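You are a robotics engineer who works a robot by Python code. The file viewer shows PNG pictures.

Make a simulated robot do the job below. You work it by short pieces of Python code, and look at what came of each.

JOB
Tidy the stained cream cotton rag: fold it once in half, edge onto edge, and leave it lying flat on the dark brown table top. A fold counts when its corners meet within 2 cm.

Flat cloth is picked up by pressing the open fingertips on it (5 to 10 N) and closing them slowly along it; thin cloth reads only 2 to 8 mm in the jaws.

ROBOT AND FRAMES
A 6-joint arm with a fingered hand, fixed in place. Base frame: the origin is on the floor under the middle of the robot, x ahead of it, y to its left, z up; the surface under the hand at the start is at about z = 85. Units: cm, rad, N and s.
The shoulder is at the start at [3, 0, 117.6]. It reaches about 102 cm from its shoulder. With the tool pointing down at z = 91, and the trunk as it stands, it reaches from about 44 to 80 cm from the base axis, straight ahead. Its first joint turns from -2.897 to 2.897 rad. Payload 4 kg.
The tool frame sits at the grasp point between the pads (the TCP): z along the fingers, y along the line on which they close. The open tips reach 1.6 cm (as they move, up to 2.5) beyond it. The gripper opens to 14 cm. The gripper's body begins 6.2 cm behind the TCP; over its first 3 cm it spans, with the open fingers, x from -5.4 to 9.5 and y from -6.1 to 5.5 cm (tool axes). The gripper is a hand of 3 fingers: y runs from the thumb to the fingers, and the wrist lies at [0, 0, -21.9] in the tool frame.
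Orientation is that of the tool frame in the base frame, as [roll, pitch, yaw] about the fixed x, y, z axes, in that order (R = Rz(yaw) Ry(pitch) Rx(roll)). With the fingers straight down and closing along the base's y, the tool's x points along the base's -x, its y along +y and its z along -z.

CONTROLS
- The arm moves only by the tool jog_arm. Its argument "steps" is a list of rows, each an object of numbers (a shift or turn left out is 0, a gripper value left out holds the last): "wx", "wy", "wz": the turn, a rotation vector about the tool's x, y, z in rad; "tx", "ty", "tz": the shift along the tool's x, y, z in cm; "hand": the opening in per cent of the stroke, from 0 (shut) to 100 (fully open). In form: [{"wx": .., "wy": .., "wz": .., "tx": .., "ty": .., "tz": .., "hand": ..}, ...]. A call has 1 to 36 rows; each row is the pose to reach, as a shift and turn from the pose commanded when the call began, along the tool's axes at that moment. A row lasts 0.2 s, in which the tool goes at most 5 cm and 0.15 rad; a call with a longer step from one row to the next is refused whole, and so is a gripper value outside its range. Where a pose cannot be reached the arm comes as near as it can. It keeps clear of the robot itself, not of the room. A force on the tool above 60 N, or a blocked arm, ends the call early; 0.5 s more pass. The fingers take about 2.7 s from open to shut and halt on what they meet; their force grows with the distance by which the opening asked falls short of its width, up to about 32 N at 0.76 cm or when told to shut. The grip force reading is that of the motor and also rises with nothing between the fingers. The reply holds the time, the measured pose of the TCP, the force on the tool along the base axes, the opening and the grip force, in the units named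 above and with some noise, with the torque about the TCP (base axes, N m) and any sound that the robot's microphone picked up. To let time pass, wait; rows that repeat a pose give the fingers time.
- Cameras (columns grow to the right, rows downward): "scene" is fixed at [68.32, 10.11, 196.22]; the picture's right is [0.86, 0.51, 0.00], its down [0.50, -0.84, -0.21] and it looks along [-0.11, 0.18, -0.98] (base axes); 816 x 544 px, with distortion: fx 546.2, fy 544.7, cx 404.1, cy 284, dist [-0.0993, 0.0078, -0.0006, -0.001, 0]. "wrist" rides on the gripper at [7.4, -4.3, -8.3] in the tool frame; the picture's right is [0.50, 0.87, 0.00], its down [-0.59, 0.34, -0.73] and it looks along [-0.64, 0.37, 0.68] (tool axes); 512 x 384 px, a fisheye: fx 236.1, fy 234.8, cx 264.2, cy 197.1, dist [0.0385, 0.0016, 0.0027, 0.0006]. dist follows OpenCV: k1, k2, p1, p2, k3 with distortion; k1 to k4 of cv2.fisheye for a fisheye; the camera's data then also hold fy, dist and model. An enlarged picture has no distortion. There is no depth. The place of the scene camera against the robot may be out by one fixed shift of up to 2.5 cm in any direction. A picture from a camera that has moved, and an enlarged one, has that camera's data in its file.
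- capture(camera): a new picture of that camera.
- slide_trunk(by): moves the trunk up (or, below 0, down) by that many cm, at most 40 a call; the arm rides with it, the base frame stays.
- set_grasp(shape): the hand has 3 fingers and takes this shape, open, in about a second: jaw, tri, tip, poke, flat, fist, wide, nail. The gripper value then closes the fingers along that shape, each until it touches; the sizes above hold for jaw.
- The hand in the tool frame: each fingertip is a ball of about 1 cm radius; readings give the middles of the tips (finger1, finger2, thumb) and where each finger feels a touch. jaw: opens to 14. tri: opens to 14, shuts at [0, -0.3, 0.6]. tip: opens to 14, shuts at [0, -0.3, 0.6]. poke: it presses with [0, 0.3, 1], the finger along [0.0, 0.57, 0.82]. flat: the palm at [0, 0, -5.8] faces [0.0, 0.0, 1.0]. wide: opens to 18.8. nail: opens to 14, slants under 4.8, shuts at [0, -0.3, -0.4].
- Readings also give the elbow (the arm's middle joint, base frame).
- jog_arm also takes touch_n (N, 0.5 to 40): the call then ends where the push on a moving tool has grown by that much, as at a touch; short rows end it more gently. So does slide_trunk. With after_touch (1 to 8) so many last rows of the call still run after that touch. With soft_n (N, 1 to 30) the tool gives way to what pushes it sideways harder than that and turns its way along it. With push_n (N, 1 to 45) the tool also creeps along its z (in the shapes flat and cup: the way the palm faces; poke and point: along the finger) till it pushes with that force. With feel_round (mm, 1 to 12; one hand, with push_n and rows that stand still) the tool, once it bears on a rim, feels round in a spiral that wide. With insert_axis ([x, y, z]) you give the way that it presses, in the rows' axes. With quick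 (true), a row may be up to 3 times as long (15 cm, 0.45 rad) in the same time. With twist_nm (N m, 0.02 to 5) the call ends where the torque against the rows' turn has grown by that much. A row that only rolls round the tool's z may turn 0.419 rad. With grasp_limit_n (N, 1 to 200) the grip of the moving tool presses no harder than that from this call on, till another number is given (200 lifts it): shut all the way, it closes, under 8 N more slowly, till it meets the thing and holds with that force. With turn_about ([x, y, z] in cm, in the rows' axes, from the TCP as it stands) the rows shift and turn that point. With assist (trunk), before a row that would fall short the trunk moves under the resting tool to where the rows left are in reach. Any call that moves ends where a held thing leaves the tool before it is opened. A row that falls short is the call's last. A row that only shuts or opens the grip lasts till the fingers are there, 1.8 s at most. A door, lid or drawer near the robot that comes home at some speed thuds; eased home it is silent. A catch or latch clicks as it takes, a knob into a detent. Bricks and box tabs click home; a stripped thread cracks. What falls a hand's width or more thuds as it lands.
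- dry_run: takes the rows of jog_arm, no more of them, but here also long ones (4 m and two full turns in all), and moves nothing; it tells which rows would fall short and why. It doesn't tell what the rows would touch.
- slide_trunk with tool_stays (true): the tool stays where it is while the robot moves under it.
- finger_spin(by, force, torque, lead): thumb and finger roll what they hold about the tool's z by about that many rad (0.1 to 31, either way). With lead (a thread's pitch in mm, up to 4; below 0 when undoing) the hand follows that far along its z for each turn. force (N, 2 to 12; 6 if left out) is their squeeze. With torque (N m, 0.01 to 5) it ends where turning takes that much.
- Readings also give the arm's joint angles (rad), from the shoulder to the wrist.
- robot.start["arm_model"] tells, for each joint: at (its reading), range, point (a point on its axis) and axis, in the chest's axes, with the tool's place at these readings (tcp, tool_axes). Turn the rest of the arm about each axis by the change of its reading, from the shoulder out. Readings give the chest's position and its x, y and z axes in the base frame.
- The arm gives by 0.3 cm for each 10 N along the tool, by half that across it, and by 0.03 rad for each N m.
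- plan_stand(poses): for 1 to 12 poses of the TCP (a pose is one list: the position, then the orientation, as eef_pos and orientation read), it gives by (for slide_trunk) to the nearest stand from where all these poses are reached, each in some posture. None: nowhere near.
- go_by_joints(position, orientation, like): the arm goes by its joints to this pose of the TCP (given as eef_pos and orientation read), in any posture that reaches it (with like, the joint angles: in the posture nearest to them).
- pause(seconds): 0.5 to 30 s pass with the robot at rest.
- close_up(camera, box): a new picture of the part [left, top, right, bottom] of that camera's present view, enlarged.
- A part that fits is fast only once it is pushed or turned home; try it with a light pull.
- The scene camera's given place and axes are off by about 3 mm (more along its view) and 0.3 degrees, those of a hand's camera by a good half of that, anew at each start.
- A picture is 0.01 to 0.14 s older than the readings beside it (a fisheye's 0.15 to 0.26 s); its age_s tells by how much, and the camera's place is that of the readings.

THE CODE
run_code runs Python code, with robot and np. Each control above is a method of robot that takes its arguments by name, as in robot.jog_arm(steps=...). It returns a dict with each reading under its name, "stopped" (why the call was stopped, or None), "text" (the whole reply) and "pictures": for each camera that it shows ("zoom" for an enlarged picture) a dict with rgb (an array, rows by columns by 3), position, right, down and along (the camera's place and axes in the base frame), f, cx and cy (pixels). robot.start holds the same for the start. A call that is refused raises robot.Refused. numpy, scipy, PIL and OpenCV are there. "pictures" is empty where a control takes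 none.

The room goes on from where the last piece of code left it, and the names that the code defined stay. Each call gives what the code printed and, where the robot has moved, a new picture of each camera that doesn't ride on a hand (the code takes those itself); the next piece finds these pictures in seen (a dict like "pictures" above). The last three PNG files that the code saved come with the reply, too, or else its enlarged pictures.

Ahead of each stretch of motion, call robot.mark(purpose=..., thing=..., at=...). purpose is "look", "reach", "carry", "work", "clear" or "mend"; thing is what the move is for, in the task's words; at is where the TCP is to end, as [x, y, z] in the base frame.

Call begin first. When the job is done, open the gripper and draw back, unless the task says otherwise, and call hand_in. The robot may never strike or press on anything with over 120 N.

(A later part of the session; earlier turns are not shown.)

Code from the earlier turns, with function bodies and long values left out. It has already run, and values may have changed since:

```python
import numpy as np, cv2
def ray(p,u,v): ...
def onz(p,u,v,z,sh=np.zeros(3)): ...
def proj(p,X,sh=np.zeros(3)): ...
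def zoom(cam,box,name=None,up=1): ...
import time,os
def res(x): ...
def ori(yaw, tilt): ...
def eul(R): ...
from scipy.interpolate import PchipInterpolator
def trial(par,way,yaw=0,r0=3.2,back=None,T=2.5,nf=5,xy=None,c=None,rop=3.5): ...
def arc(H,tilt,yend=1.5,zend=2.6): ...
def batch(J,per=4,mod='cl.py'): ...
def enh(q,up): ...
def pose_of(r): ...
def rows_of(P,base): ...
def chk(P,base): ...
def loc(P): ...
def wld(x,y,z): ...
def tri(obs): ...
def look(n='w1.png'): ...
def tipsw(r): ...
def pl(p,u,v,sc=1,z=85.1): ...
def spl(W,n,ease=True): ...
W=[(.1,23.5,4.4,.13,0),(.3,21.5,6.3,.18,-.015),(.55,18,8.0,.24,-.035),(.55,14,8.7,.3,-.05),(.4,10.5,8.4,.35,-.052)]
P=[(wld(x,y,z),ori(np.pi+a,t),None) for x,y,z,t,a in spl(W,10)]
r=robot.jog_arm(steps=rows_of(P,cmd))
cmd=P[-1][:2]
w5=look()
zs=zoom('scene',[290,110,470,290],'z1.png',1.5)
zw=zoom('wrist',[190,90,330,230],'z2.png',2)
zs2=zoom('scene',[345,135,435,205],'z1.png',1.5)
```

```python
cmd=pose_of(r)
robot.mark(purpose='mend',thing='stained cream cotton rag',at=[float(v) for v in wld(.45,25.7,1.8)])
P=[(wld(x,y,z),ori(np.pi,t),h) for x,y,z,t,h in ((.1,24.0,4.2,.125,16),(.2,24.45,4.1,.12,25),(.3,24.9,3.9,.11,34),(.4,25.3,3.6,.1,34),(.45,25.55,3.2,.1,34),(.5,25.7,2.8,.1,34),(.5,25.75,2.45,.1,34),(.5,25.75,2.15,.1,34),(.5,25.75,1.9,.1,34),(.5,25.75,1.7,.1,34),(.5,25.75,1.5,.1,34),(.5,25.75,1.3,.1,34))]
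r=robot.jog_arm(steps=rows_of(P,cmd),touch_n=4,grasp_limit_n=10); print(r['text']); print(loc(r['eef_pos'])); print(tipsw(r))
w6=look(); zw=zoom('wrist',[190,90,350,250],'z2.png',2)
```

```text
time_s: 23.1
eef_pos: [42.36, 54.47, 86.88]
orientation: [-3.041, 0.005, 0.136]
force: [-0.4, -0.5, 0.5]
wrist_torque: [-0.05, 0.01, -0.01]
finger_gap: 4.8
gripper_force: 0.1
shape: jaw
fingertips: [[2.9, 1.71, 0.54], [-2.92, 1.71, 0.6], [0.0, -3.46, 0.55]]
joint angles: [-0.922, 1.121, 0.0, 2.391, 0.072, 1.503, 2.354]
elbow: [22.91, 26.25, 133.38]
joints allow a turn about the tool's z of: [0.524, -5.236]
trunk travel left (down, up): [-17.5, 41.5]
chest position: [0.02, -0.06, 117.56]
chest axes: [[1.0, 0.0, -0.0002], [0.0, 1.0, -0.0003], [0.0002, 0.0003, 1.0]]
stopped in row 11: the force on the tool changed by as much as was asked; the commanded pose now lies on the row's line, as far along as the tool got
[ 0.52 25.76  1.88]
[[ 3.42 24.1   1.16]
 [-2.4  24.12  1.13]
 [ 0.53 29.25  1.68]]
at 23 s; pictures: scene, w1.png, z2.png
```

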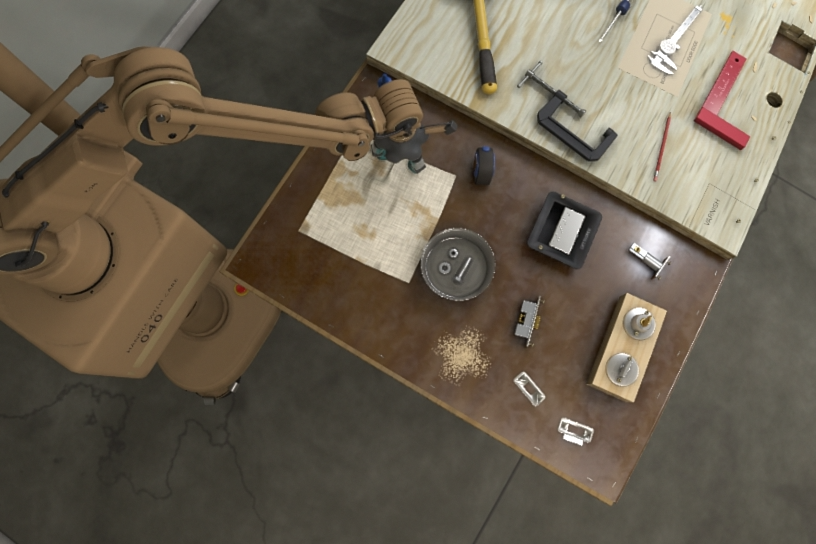

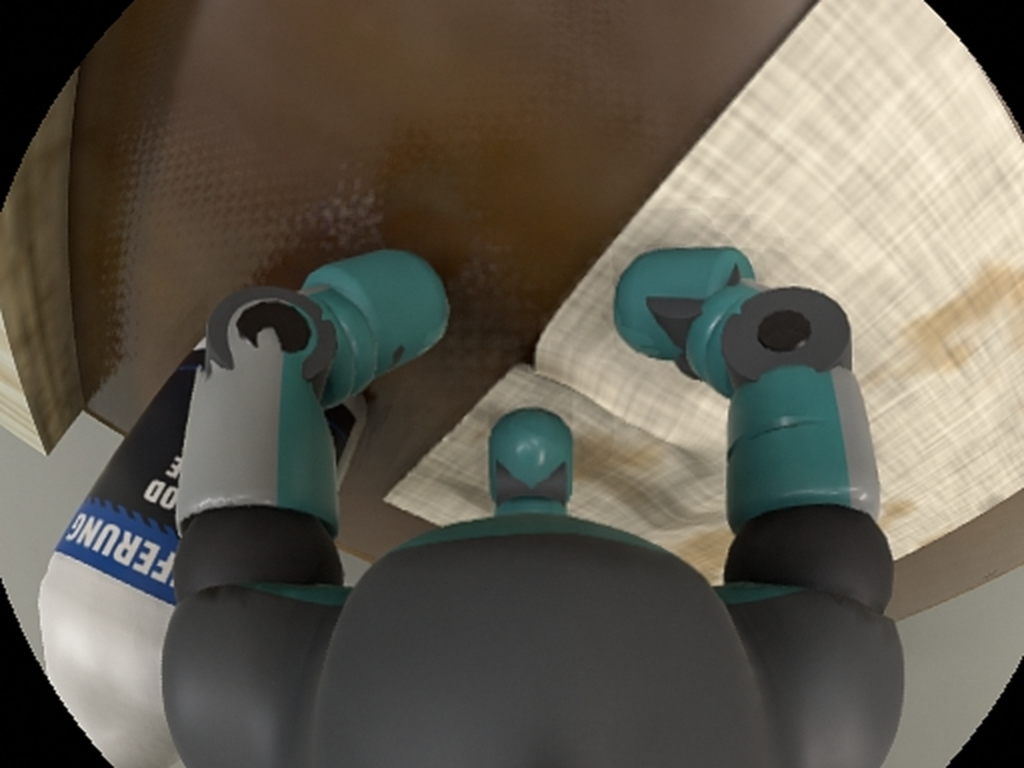

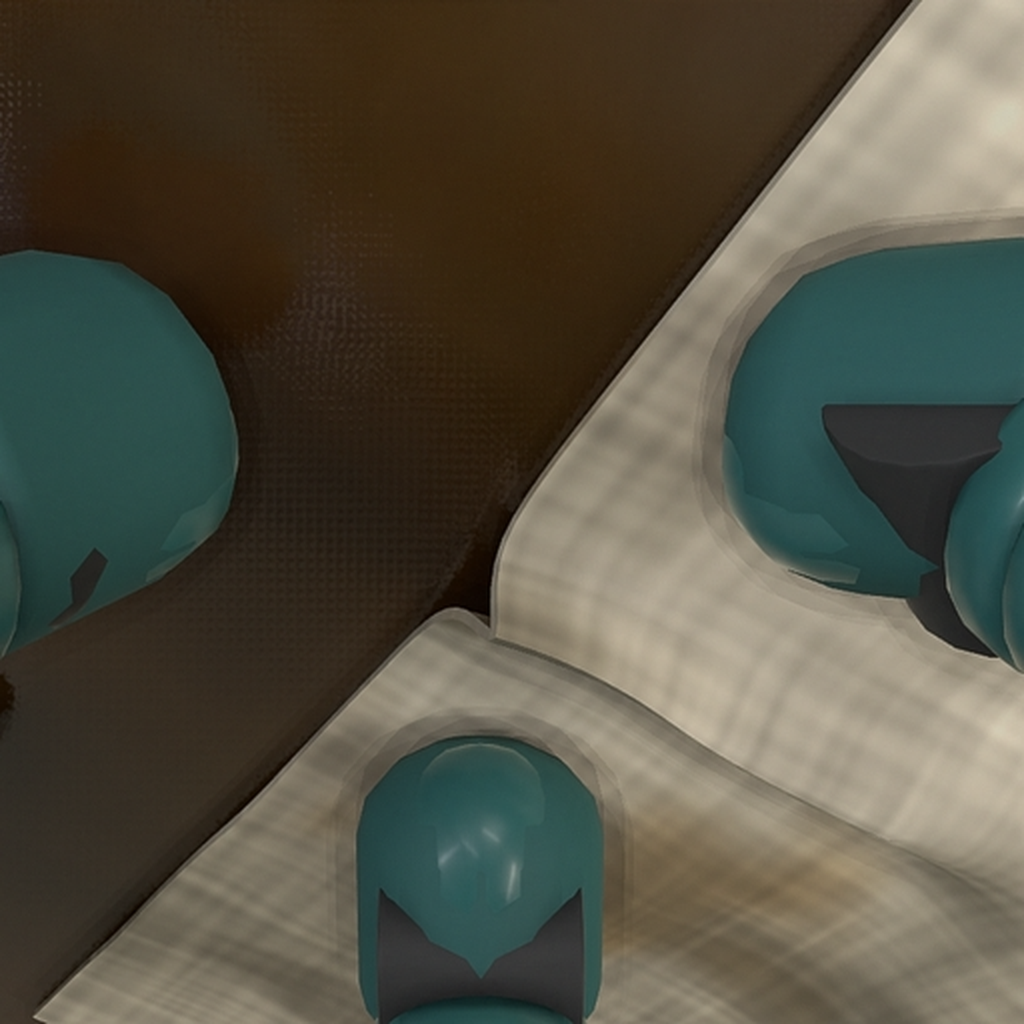

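```python
hs=(31.5,29,26.5,24,21.5,19,16.5,14)
steps=[dict(hand=34.)]*3+[dict(hand=float(h),ty=round((34-h)*.035,3)) for h in hs]
r=robot.jog_arm(steps=steps,push_n=7); print(r['text']); print(loc(r['eef_pos'])); print(tipsw(r))
w7=look(); zw=zoom('wrist',[190,90,350,250],'z2.png',2)
print('D',pl(w6,385,497,2))
```

```text
time_s: 28.4
eef_pos: [42.47, 53.84, 86.51]
orientation: [-3.043, 0.003, 0.137]
force: [-0.1, 0.4, -0.1]
wrist_torque: [-0.01, -0.04, -0.02]
finger_gap: 2.23
gripper_force: 10.3
shape: jaw
fingertips: [[1.23, 0.67, 0.1], [-1.2, 0.75, 0.09], [0.05, -1.56, 0.2]]
joint angles: [-0.915, 1.122, 0.0, 2.41, 0.072, 1.504, 2.346]
elbow: [22.96, 25.9, 133.44]
joints allow a turn about the tool's z of: [0.524, -5.236]
trunk travel left (down, up): [-17.5, 41.5]
chest position: [0.03, -0.05, 117.55]
chest axes: [[1.0, -0.0001, -0.0003], [0.0001, 1.0, -0.0004], [0.0003, 0.0004, 1.0]]
[ 0.55 25.12  1.51]
[[ 1.77 24.46  1.34]
 [-0.66 24.38  1.35]
 [ 0.6  26.69  1.46]]
D [-10.58  26.82   0.1 ]
at 29 s; pictures: scene, w1.png, z2.png
```

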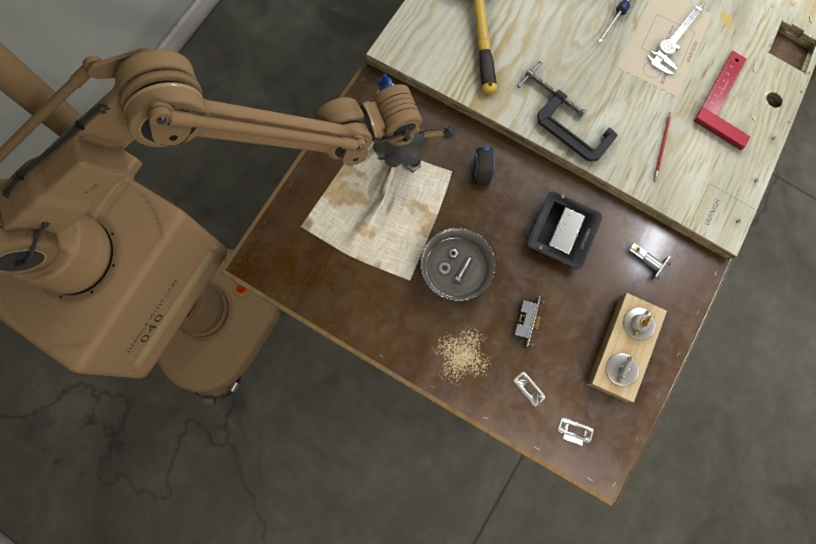

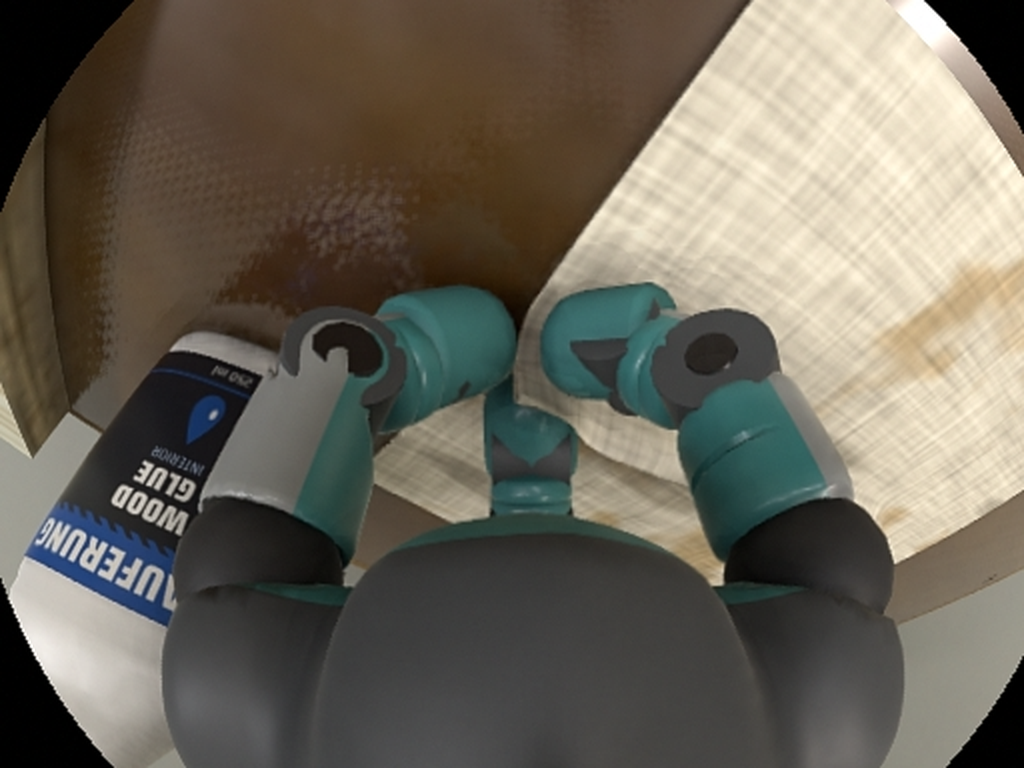

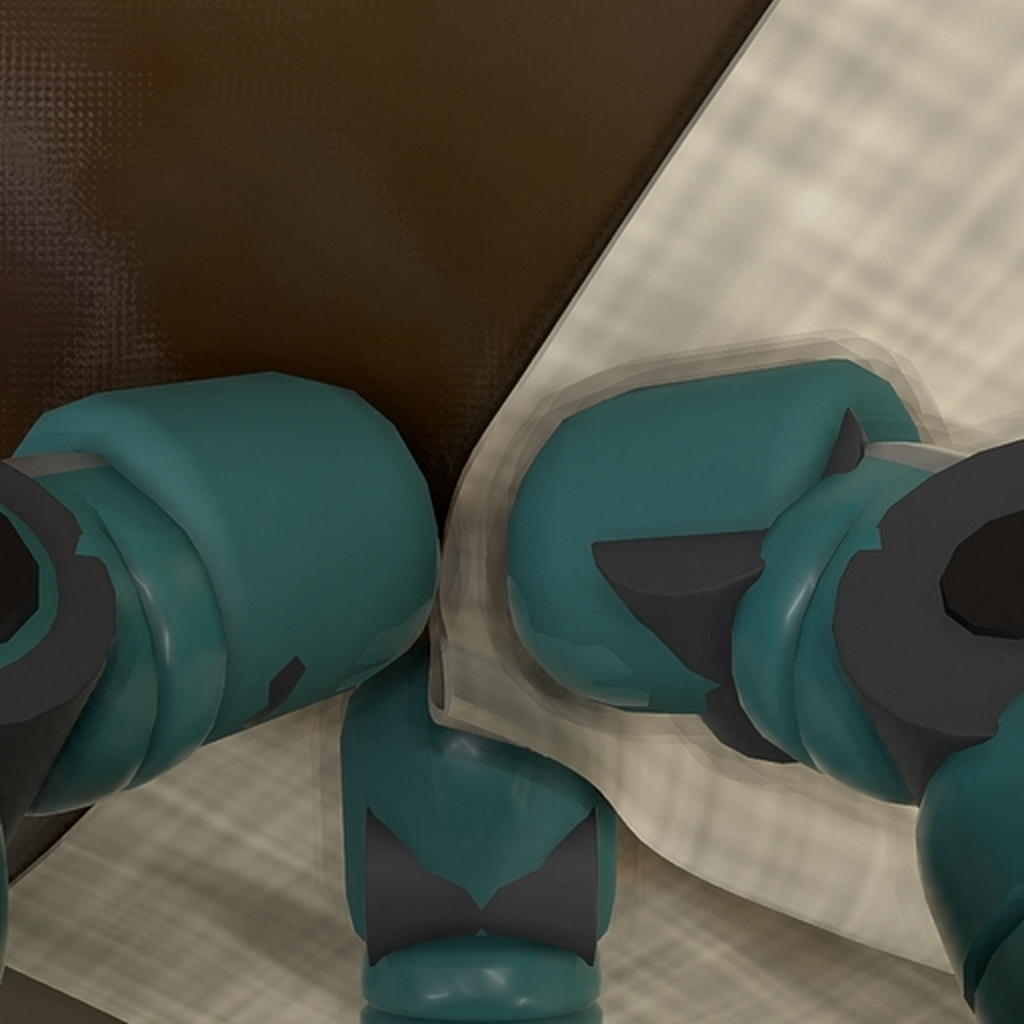

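```python
zs=zoom('scene',[290,130,470,290],'z1.png',1.8)
```

```text
at 29 s; pictures: z1.png
```

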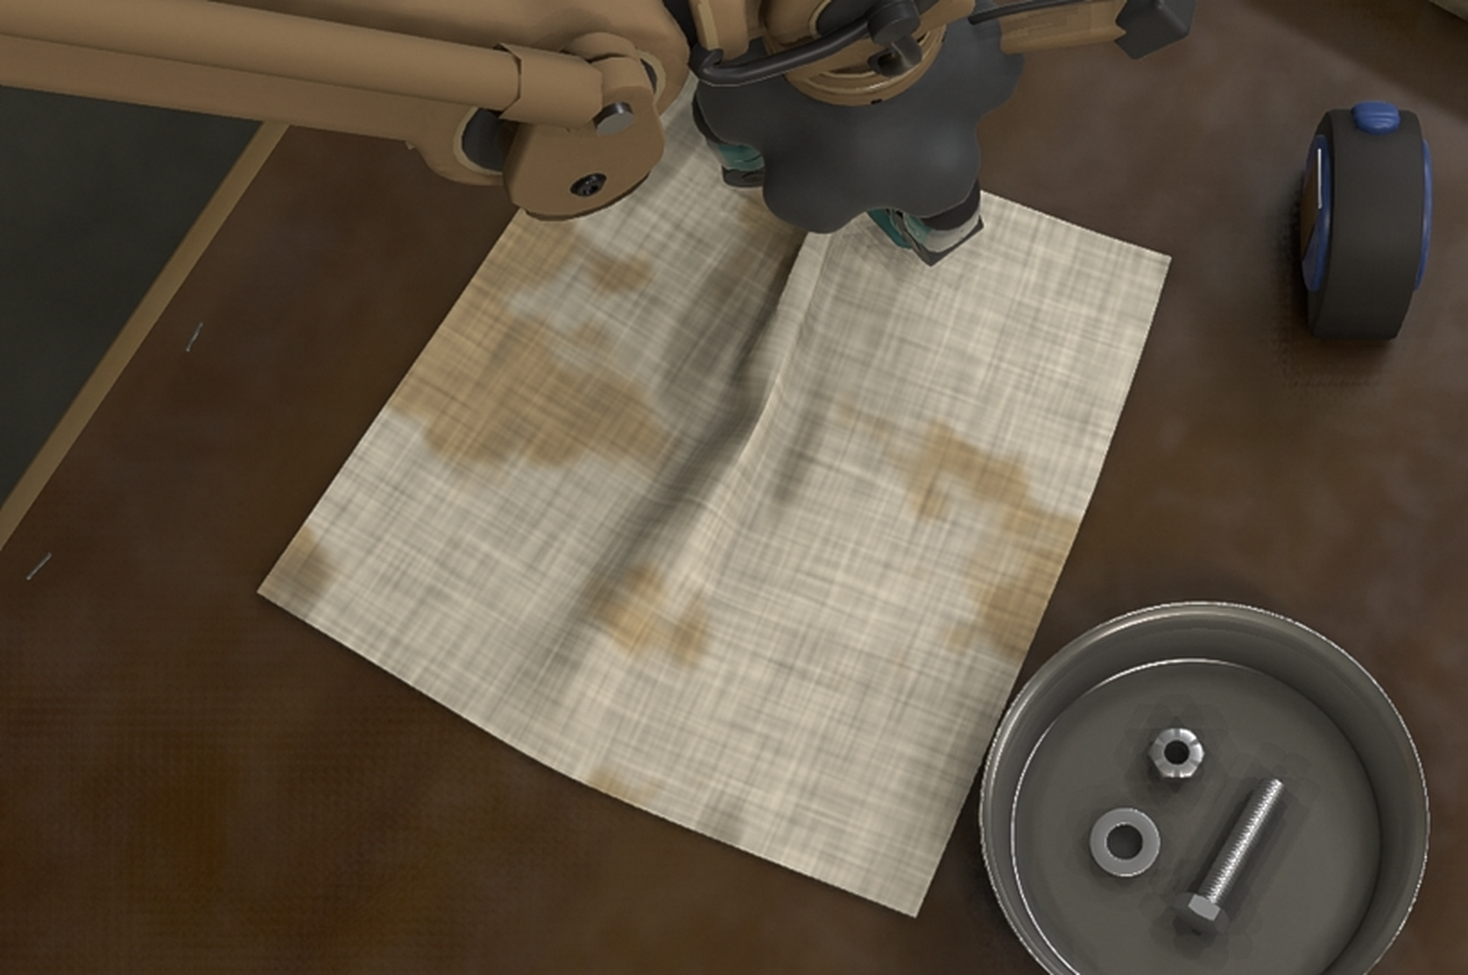

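```python
print([pl(zs,u,v,1.8) for u,v in ((257,592),(530,758),(916,916),(1171,258),(520,212),(1090,500))])
s=open('cl.py').read()
s=s.replace("def __init__(s,nl=False,","def __init__(s,alt=False,ks=.5,nl=False,")
s=s.replace("        k=1.2e6;","        par=((np.arange(N-1)[:,None]+np.arange(N-1)[None])%2==1).ravel()&alt\n        if shear is None: d1=np.where(par[:,None],d2,d1)\n        else: par[:]=False\n        k=1.2e6;").replace("k*.5)]","k*ks)]")
s=s.replace("s.T=np.vstack([np.c_[a,b,c],np.c_[a,c,d]])","s.T=np.vstack([np.where(par[:,None],np.c_[a,b,d],np.c_[a,b,c]),np.where(par[:,None],np.c_[b,c,d],np.c_[a,c,d])])")
s=s.replace("pose=lambda f:(np.array([xy[0],xy[1],tips","pose=lambda f:(np.array([xy[0],xy[1]-.5*(r0-r1)*f,tips")
s=s.replace("c.run(.7,pose,lambda f:fingers(rr(f)),extra=lambda f:kick*(f<.4))","c.run(1.,pose,lambda f:fingers(rr(f)),extra=lambda f:kick*(f<.3))")
s=s.replace("(P-[0,0,.6])*[1,1,1.3],axis=1))[:7]","(P-[0,.55,.6])*[1,1,1.3],axis=1))[:4]")
s=s.replace("yaw,o['r0'])","yaw,o['r0'],1.3)")
open('cl.py','w').write(s)
M=[dict(N=21,nl=True,alt=True,lg=1.3,ruck=False,mu=.5),dict(N=21,nl=True,alt=True,lg=1.8,ruck=False,mu=.5),dict(N=21,nl=False,alt=True,lg=1.5,ruck=False,mu=.5)]
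J=[(m,dict(yaw=3.14,r0=4.,back=-.4,H=H,tilt=.5,yend=.5)) for m in M for H in (5.5,8,10.5,13)]
batch(J)
```

```text
[array([-13.19,   2.04,   0.1 ]), array([-1.76,  0.26,  0.1 ]), array([12.95,  0.33,  0.1 ]), array([11.97, 26.5 ,  0.1 ]), array([-10.55,  18.89,   0.1 ]), array([12.76, 16.78,  0.1 ])]
j1f56qky4pmjc7l0r6b6l7whnnw7hp6-python3-3.13.15/lib/python3.13/multiprocessing/pool.py", line 125, in worker
    result = (True, func(*args, **kwds))
                    ~~~~^^^^^^^^^^^^^^^
    return list(map(*args))
  File "/workdir/runs/start0/cl.py", line 131, in job
    par,o=a;c=Cloth(**par);c.run(.3);ims=[];ye=c.x[c.I[c.N//2,-1],1];yaw=o.get('yaw',0);ideal=o.get('ideal')
              ~~~~~^^^^^^^
  File "/workdir/runs/start0/cl.py", line 17, in __init__
    if shear is None: E+=[d1];ks+=[np.full(len(d1),k*ks)]
                                                   ~^~~
TypeError: can't multiply sequence by non-int of type 'float'
"""

The above exception was the direct cause of the following exception:

Traceback (most recent call last):
  File "/workdir/runs/start0/cl.py", line 143, in <module>
    with mp.Pool(2) as P: R=P.map(job,J,1)
                            ~~~~~^^^^^^^^^
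TypeError: can't multiply sequence by non-int of type 'float'
 0.9920732975006104
({'N': 21, 'nl': True, 'alt': True, 'lg': 1.3, 'ruck': False, 'mu': 0.5}, {'yaw': 3.14, 'r0': 4.0, 'back': -0.4, 'H': 5.5, 'tilt': 0.5, 'yend': 0.5}) [2.7  1.9  2.05] [-0.1  25.48]
({'N': 21, 'nl': True, 'alt': True, 'lg': 1.3, 'ruck': False, 'mu': 0.5}, {'yaw': 3.14, 'r0': 4.0, 'back': -0.4, 'H': 8, 'tilt': 0.5, 'yend': 0.5}) [3.88 5.8  4.98] [-0.1  25.48]
({'N': 21, 'nl': True, 'alt': True, 'lg': 1.3, 'ruck': False, 'mu': 0.5}, {'yaw': 3.14, 'r0': 4.0, 'back': -0.4, 'H': 10.5, 'tilt': 0.5, 'yend': 0.5}) [4.22 5.89 5.24] [-0.1  25.48]
({'N': 21, 'nl': True, 'alt': True, 'lg': 1.3, 'ruck': False, 'mu': 0.5}, {'yaw': 3.14, 'r0': 4.0, 'back': -0.4, 'H': 13, 'tilt': 0.5, 'yend': 0.5}) [7.77 9.3  4.53] [-0.1  25.48]
({'N': 21, 'nl': True, 'alt': True, 'lg': 1.8, 'ruck': False, 'mu': 0.5}, {'yaw': 3.14, 'r0': 4.0, 'back': -0.4, 'H': 5.5, 'tilt': 0.5, 'yend': 0.5}) [0.99 3.01 2.08] [-0.1  25.48]
({'N': 21, 'nl': True, 'alt': True, 'lg': 1.8, 'ruck': False, 'mu': 0.5}, {'yaw': 3.14, 'r0': 4.0, 'back': -0.4, 'H': 8, 'tilt': 0.5, 'yend': 0.5}) [0.1 0.1 0.1] [-0.1  25.48]
({'N': 21, 'nl': True, 'alt': True, 'lg': 1.8, 'ruck': False, 'mu': 0.5}, {'yaw': 3.14, 'r0': 4.0, 'back': -0.4, 'H': 10.5, 'tilt': 0.5, 'yend': 0.5}) [2.87 2.89 2.9 ] [-0.1  25.48]
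({'N': 21, 'nl': True, 'alt': True, 'lg': 1.8, 'ruck': False, 'mu': 0.5}, {'yaw': 3.14, 'r0': 4.0, 'back': -0.4, 'H': 13, 'tilt': 0.5, 'yend': 0.5}) [3.73 5.63 4.84] [-0.1  25.48]
({'N': 21, 'nl': False, 'alt': True, 'lg': 1.5, 'ruck': False, 'mu': 0.5}, {'yaw': 3.14, 'r0': 4.0, 'back': -0.4, 'H': 5.5, 'tilt': 0.5, 'yend': 0.5}) [1.88 2.68 2.46] [ 0.21 25.69]
({'N': 21, 'nl': False, 'alt': True, 'lg': 1.5, 'ruck': False, 'mu': 0.5}, {'yaw': 3.14, 'r0': 4.0, 'back': -0.4, 'H': 8, 'tilt': 0.5, 'yend': 0.5}) [8.45 2.65 0.25] [ 0.21 25.69]
({'N': 21, 'nl': False, 'alt': True, 'lg': 1.5, 'ruck': False, 'mu': 0.5}, {'yaw': 3.14, 'r0': 4.0, 'back': -0.4, 'H': 10.5, 'tilt': 0.5, 'yend': 0.5}) [4.09 3.34 2.04] [ 0.21 25.69]
({'N': 21, 'nl': False, 'alt': True, 'lg': 1.5, 'ruck': False, 'mu': 0.5}, {'yaw': 3.14, 'r0': 4.0, 'back': -0.4, 'H': 13, 'tilt': 0.5, 'yend': 0.5}) [1.31 3.58 2.17] [ 0.21 25.69]
at 29 s; pictures: sim0.png, sim1.png, sim2.png
```

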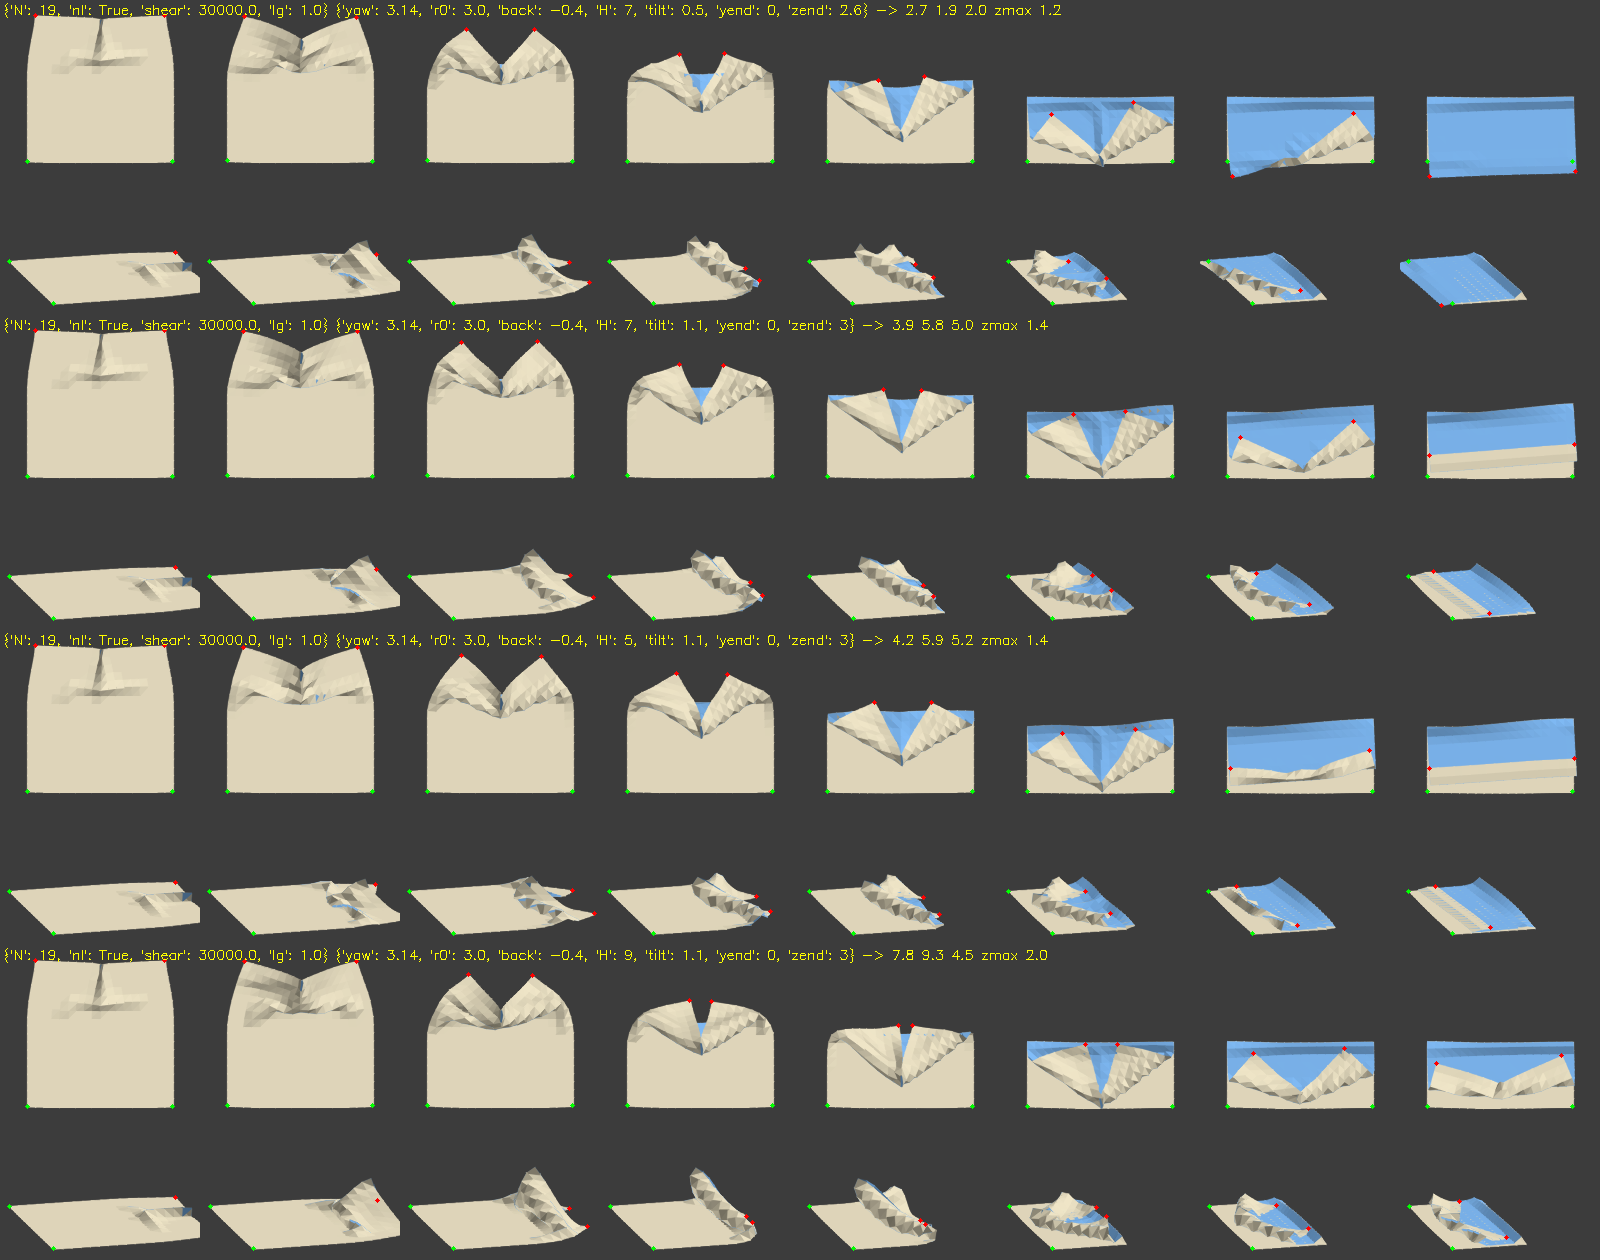

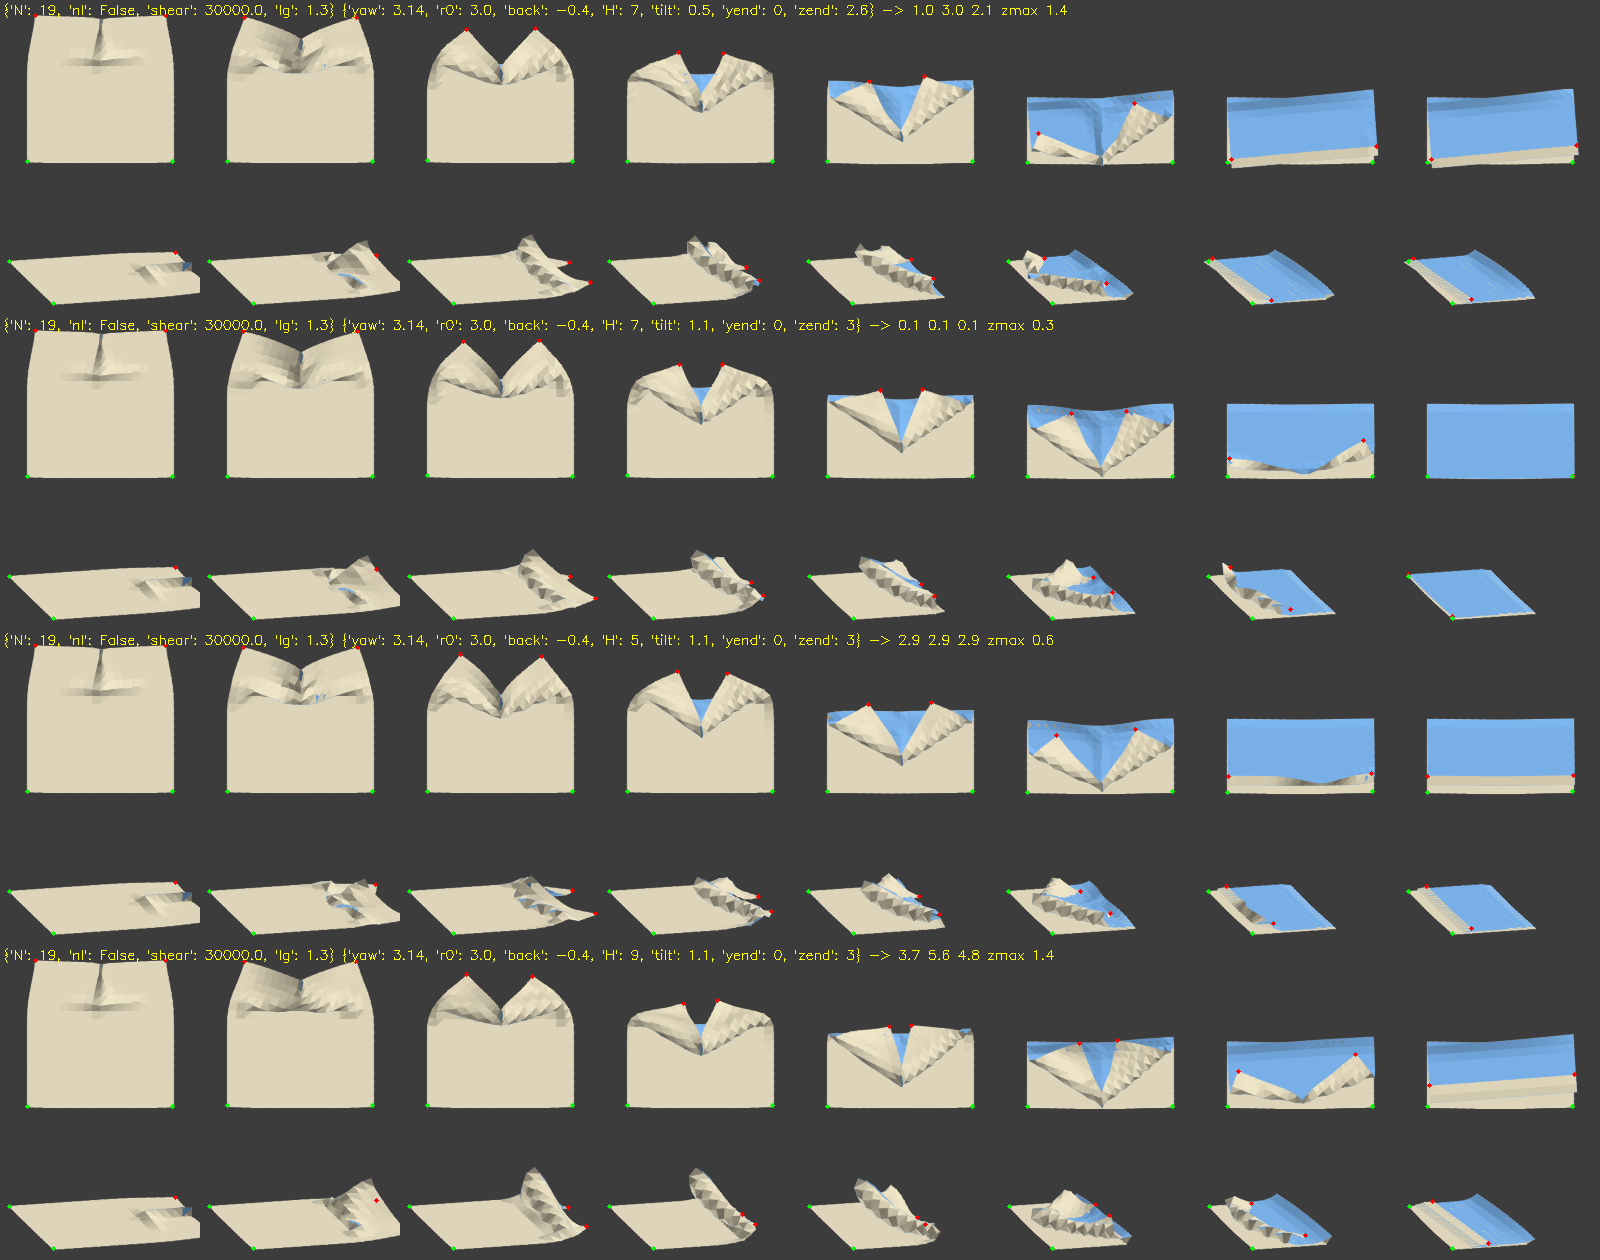

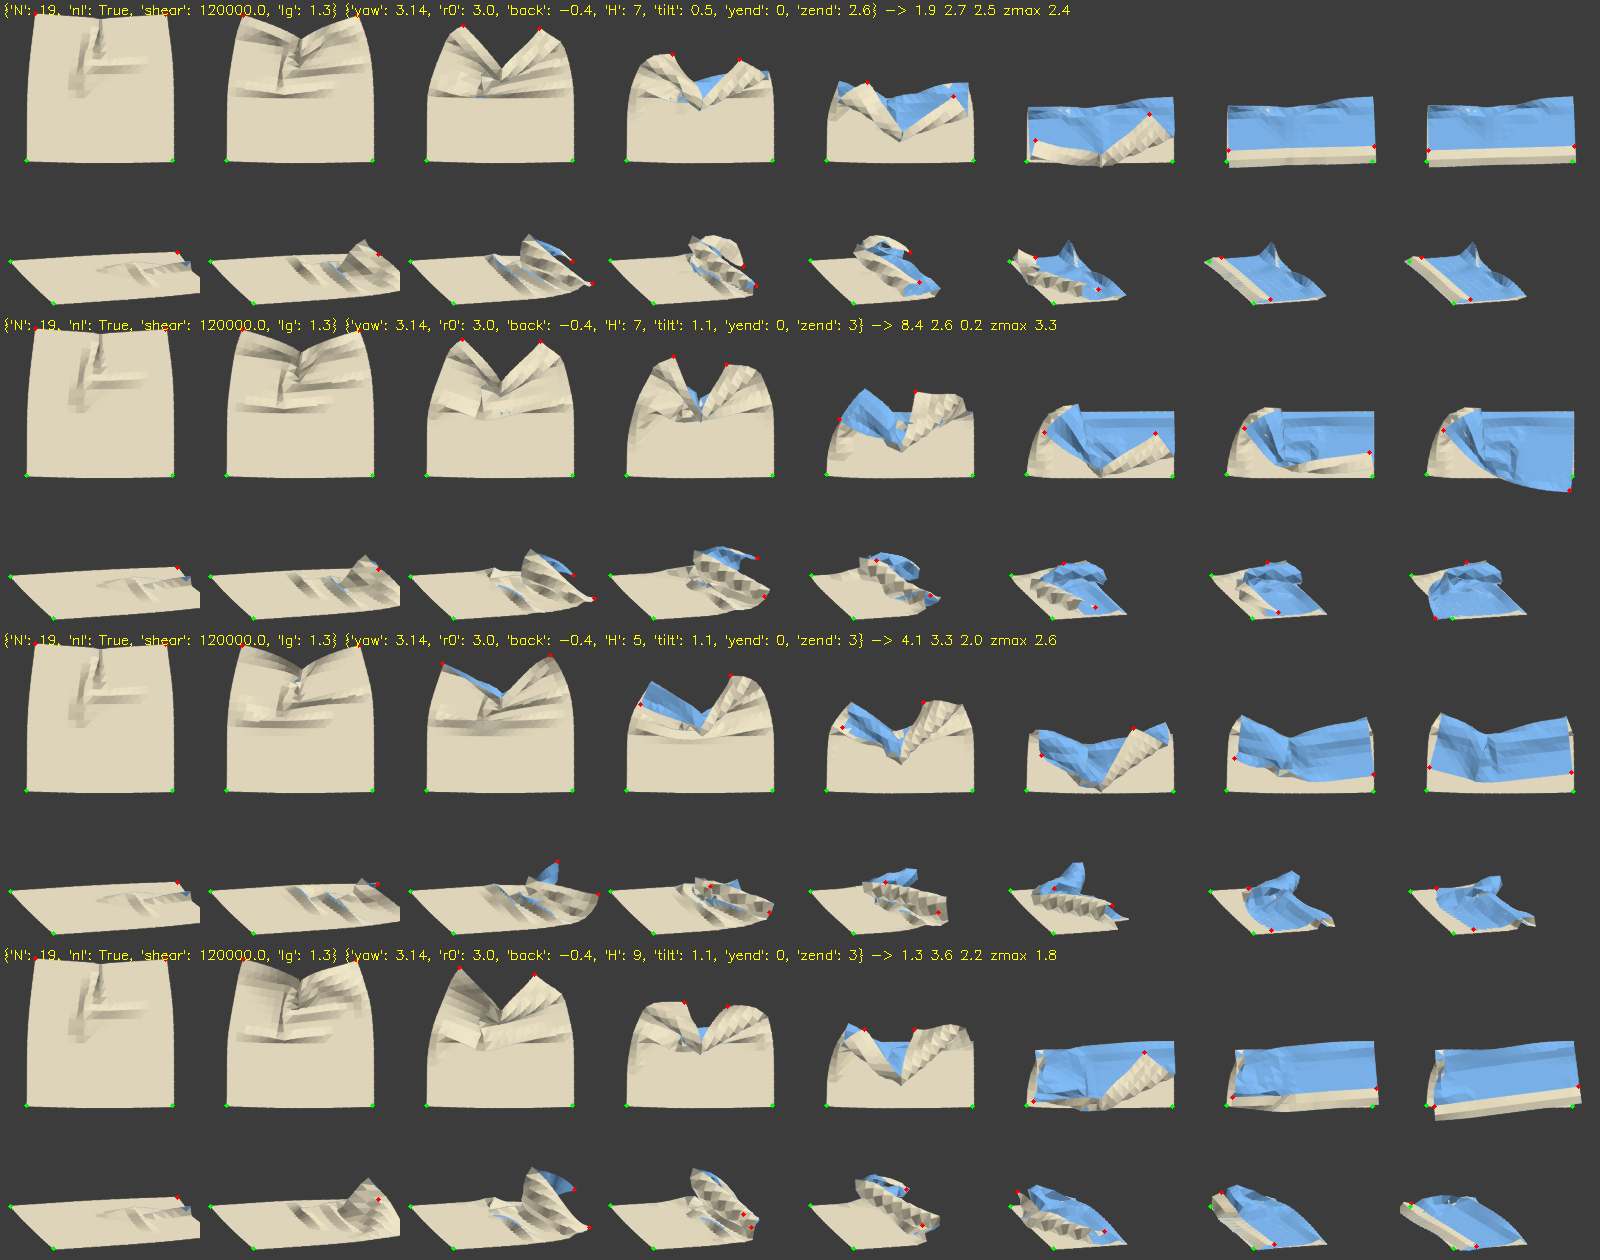

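```python
s=open('cl.py').read()
s=s.replace("alt=False,ks=.5,","alt=False,kd=.5,").replace("np.full(len(d1),k*ks)]","np.full(len(d1),k*kd)]")
open('cl.py','w').write(s); os.remove('j.pk.out')
batch(J)
```

```text
143.9915804862976
({'N': 21, 'nl': True, 'alt': True, 'lg': 1.3, 'ruck': False, 'mu': 0.5}, {'yaw': 3.14, 'r0': 4.0, 'back': -0.4, 'H': 5.5, 'tilt': 0.5, 'yend': 0.5}) [1.46 5.2  0.44] [-0.81 24.86]
({'N': 21, 'nl': True, 'alt': True, 'lg': 1.3, 'ruck': False, 'mu': 0.5}, {'yaw': 3.14, 'r0': 4.0, 'back': -0.4, 'H': 8, 'tilt': 0.5, 'yend': 0.5}) [14.33 11.59  0.95] [-0.81 24.86]
({'N': 21, 'nl': True, 'alt': True, 'lg': 1.3, 'ruck': False, 'mu': 0.5}, {'yaw': 3.14, 'r0': 4.0, 'back': -0.4, 'H': 10.5, 'tilt': 0.5, 'yend': 0.5}) [13.68 13.28  1.57] [-0.81 24.86]
({'N': 21, 'nl': True, 'alt': True, 'lg': 1.3, 'ruck': False, 'mu': 0.5}, {'yaw': 3.14, 'r0': 4.0, 'back': -0.4, 'H': 13, 'tilt': 0.5, 'yend': 0.5}) [16.95 12.93  1.53] [-0.81 24.86]
({'N': 21, 'nl': True, 'alt': True, 'lg': 1.8, 'ruck': False, 'mu': 0.5}, {'yaw': 3.14, 'r0': 4.0, 'back': -0.4, 'H': 5.5, 'tilt': 0.5, 'yend': 0.5}) [1.28 1.33 1.36] [ 0.   25.02]
({'N': 21, 'nl': True, 'alt': True, 'lg': 1.8, 'ruck': False, 'mu': 0.5}, {'yaw': 3.14, 'r0': 4.0, 'back': -0.4, 'H': 8, 'tilt': 0.5, 'yend': 0.5}) [1.64 0.99 0.86] [ 0.   25.02]
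({'N': 21, 'nl': True, 'alt': True, 'lg': 1.8, 'ruck': False, 'mu': 0.5}, {'yaw': 3.14, 'r0': 4.0, 'back': -0.4, 'H': 10.5, 'tilt': 0.5, 'yend': 0.5}) [10.56  1.05  5.  ] [ 0.   25.02]
({'N': 21, 'nl': True, 'alt': True, 'lg': 1.8, 'ruck': False, 'mu': 0.5}, {'yaw': 3.14, 'r0': 4.0, 'back': -0.4, 'H': 13, 'tilt': 0.5, 'yend': 0.5}) [2.41 0.85 1.09] [ 0.   25.02]
({'N': 21, 'nl': False, 'alt': True, 'lg': 1.5, 'ruck': False, 'mu': 0.5}, {'yaw': 3.14, 'r0': 4.0, 'back': -0.4, 'H': 5.5, 'tilt': 0.5, 'yend': 0.5}) [11.03 10.02  0.57] [ 0.98 24.86]
({'N': 21, 'nl': False, 'alt': True, 'lg': 1.5, 'ruck': False, 'mu': 0.5}, {'yaw': 3.14, 'r0': 4.0, 'back': -0.4, 'H': 8, 'tilt': 0.5, 'yend': 0.5}) [14.   14.4   0.65] [ 0.98 24.86]
({'N': 21, 'nl': False, 'alt': True, 'lg': 1.5, 'ruck': False, 'mu': 0.5}, {'yaw': 3.14, 'r0': 4.0, 'back': -0.4, 'H': 10.5, 'tilt': 0.5, 'yend': 0.5}) [14.19 13.14  1.2 ] [ 0.98 24.86]
({'N': 21, 'nl': False, 'alt': True, 'lg': 1.5, 'ruck': False, 'mu': 0.5}, {'yaw': 3.14, 'r0': 4.0, 'back': -0.4, 'H': 13, 'tilt': 0.5, 'yend': 0.5}) [12.69 15.04  2.02] [ 0.98 24.86]
at 29 s; pictures: sim0.png, sim1.png, sim2.png
```

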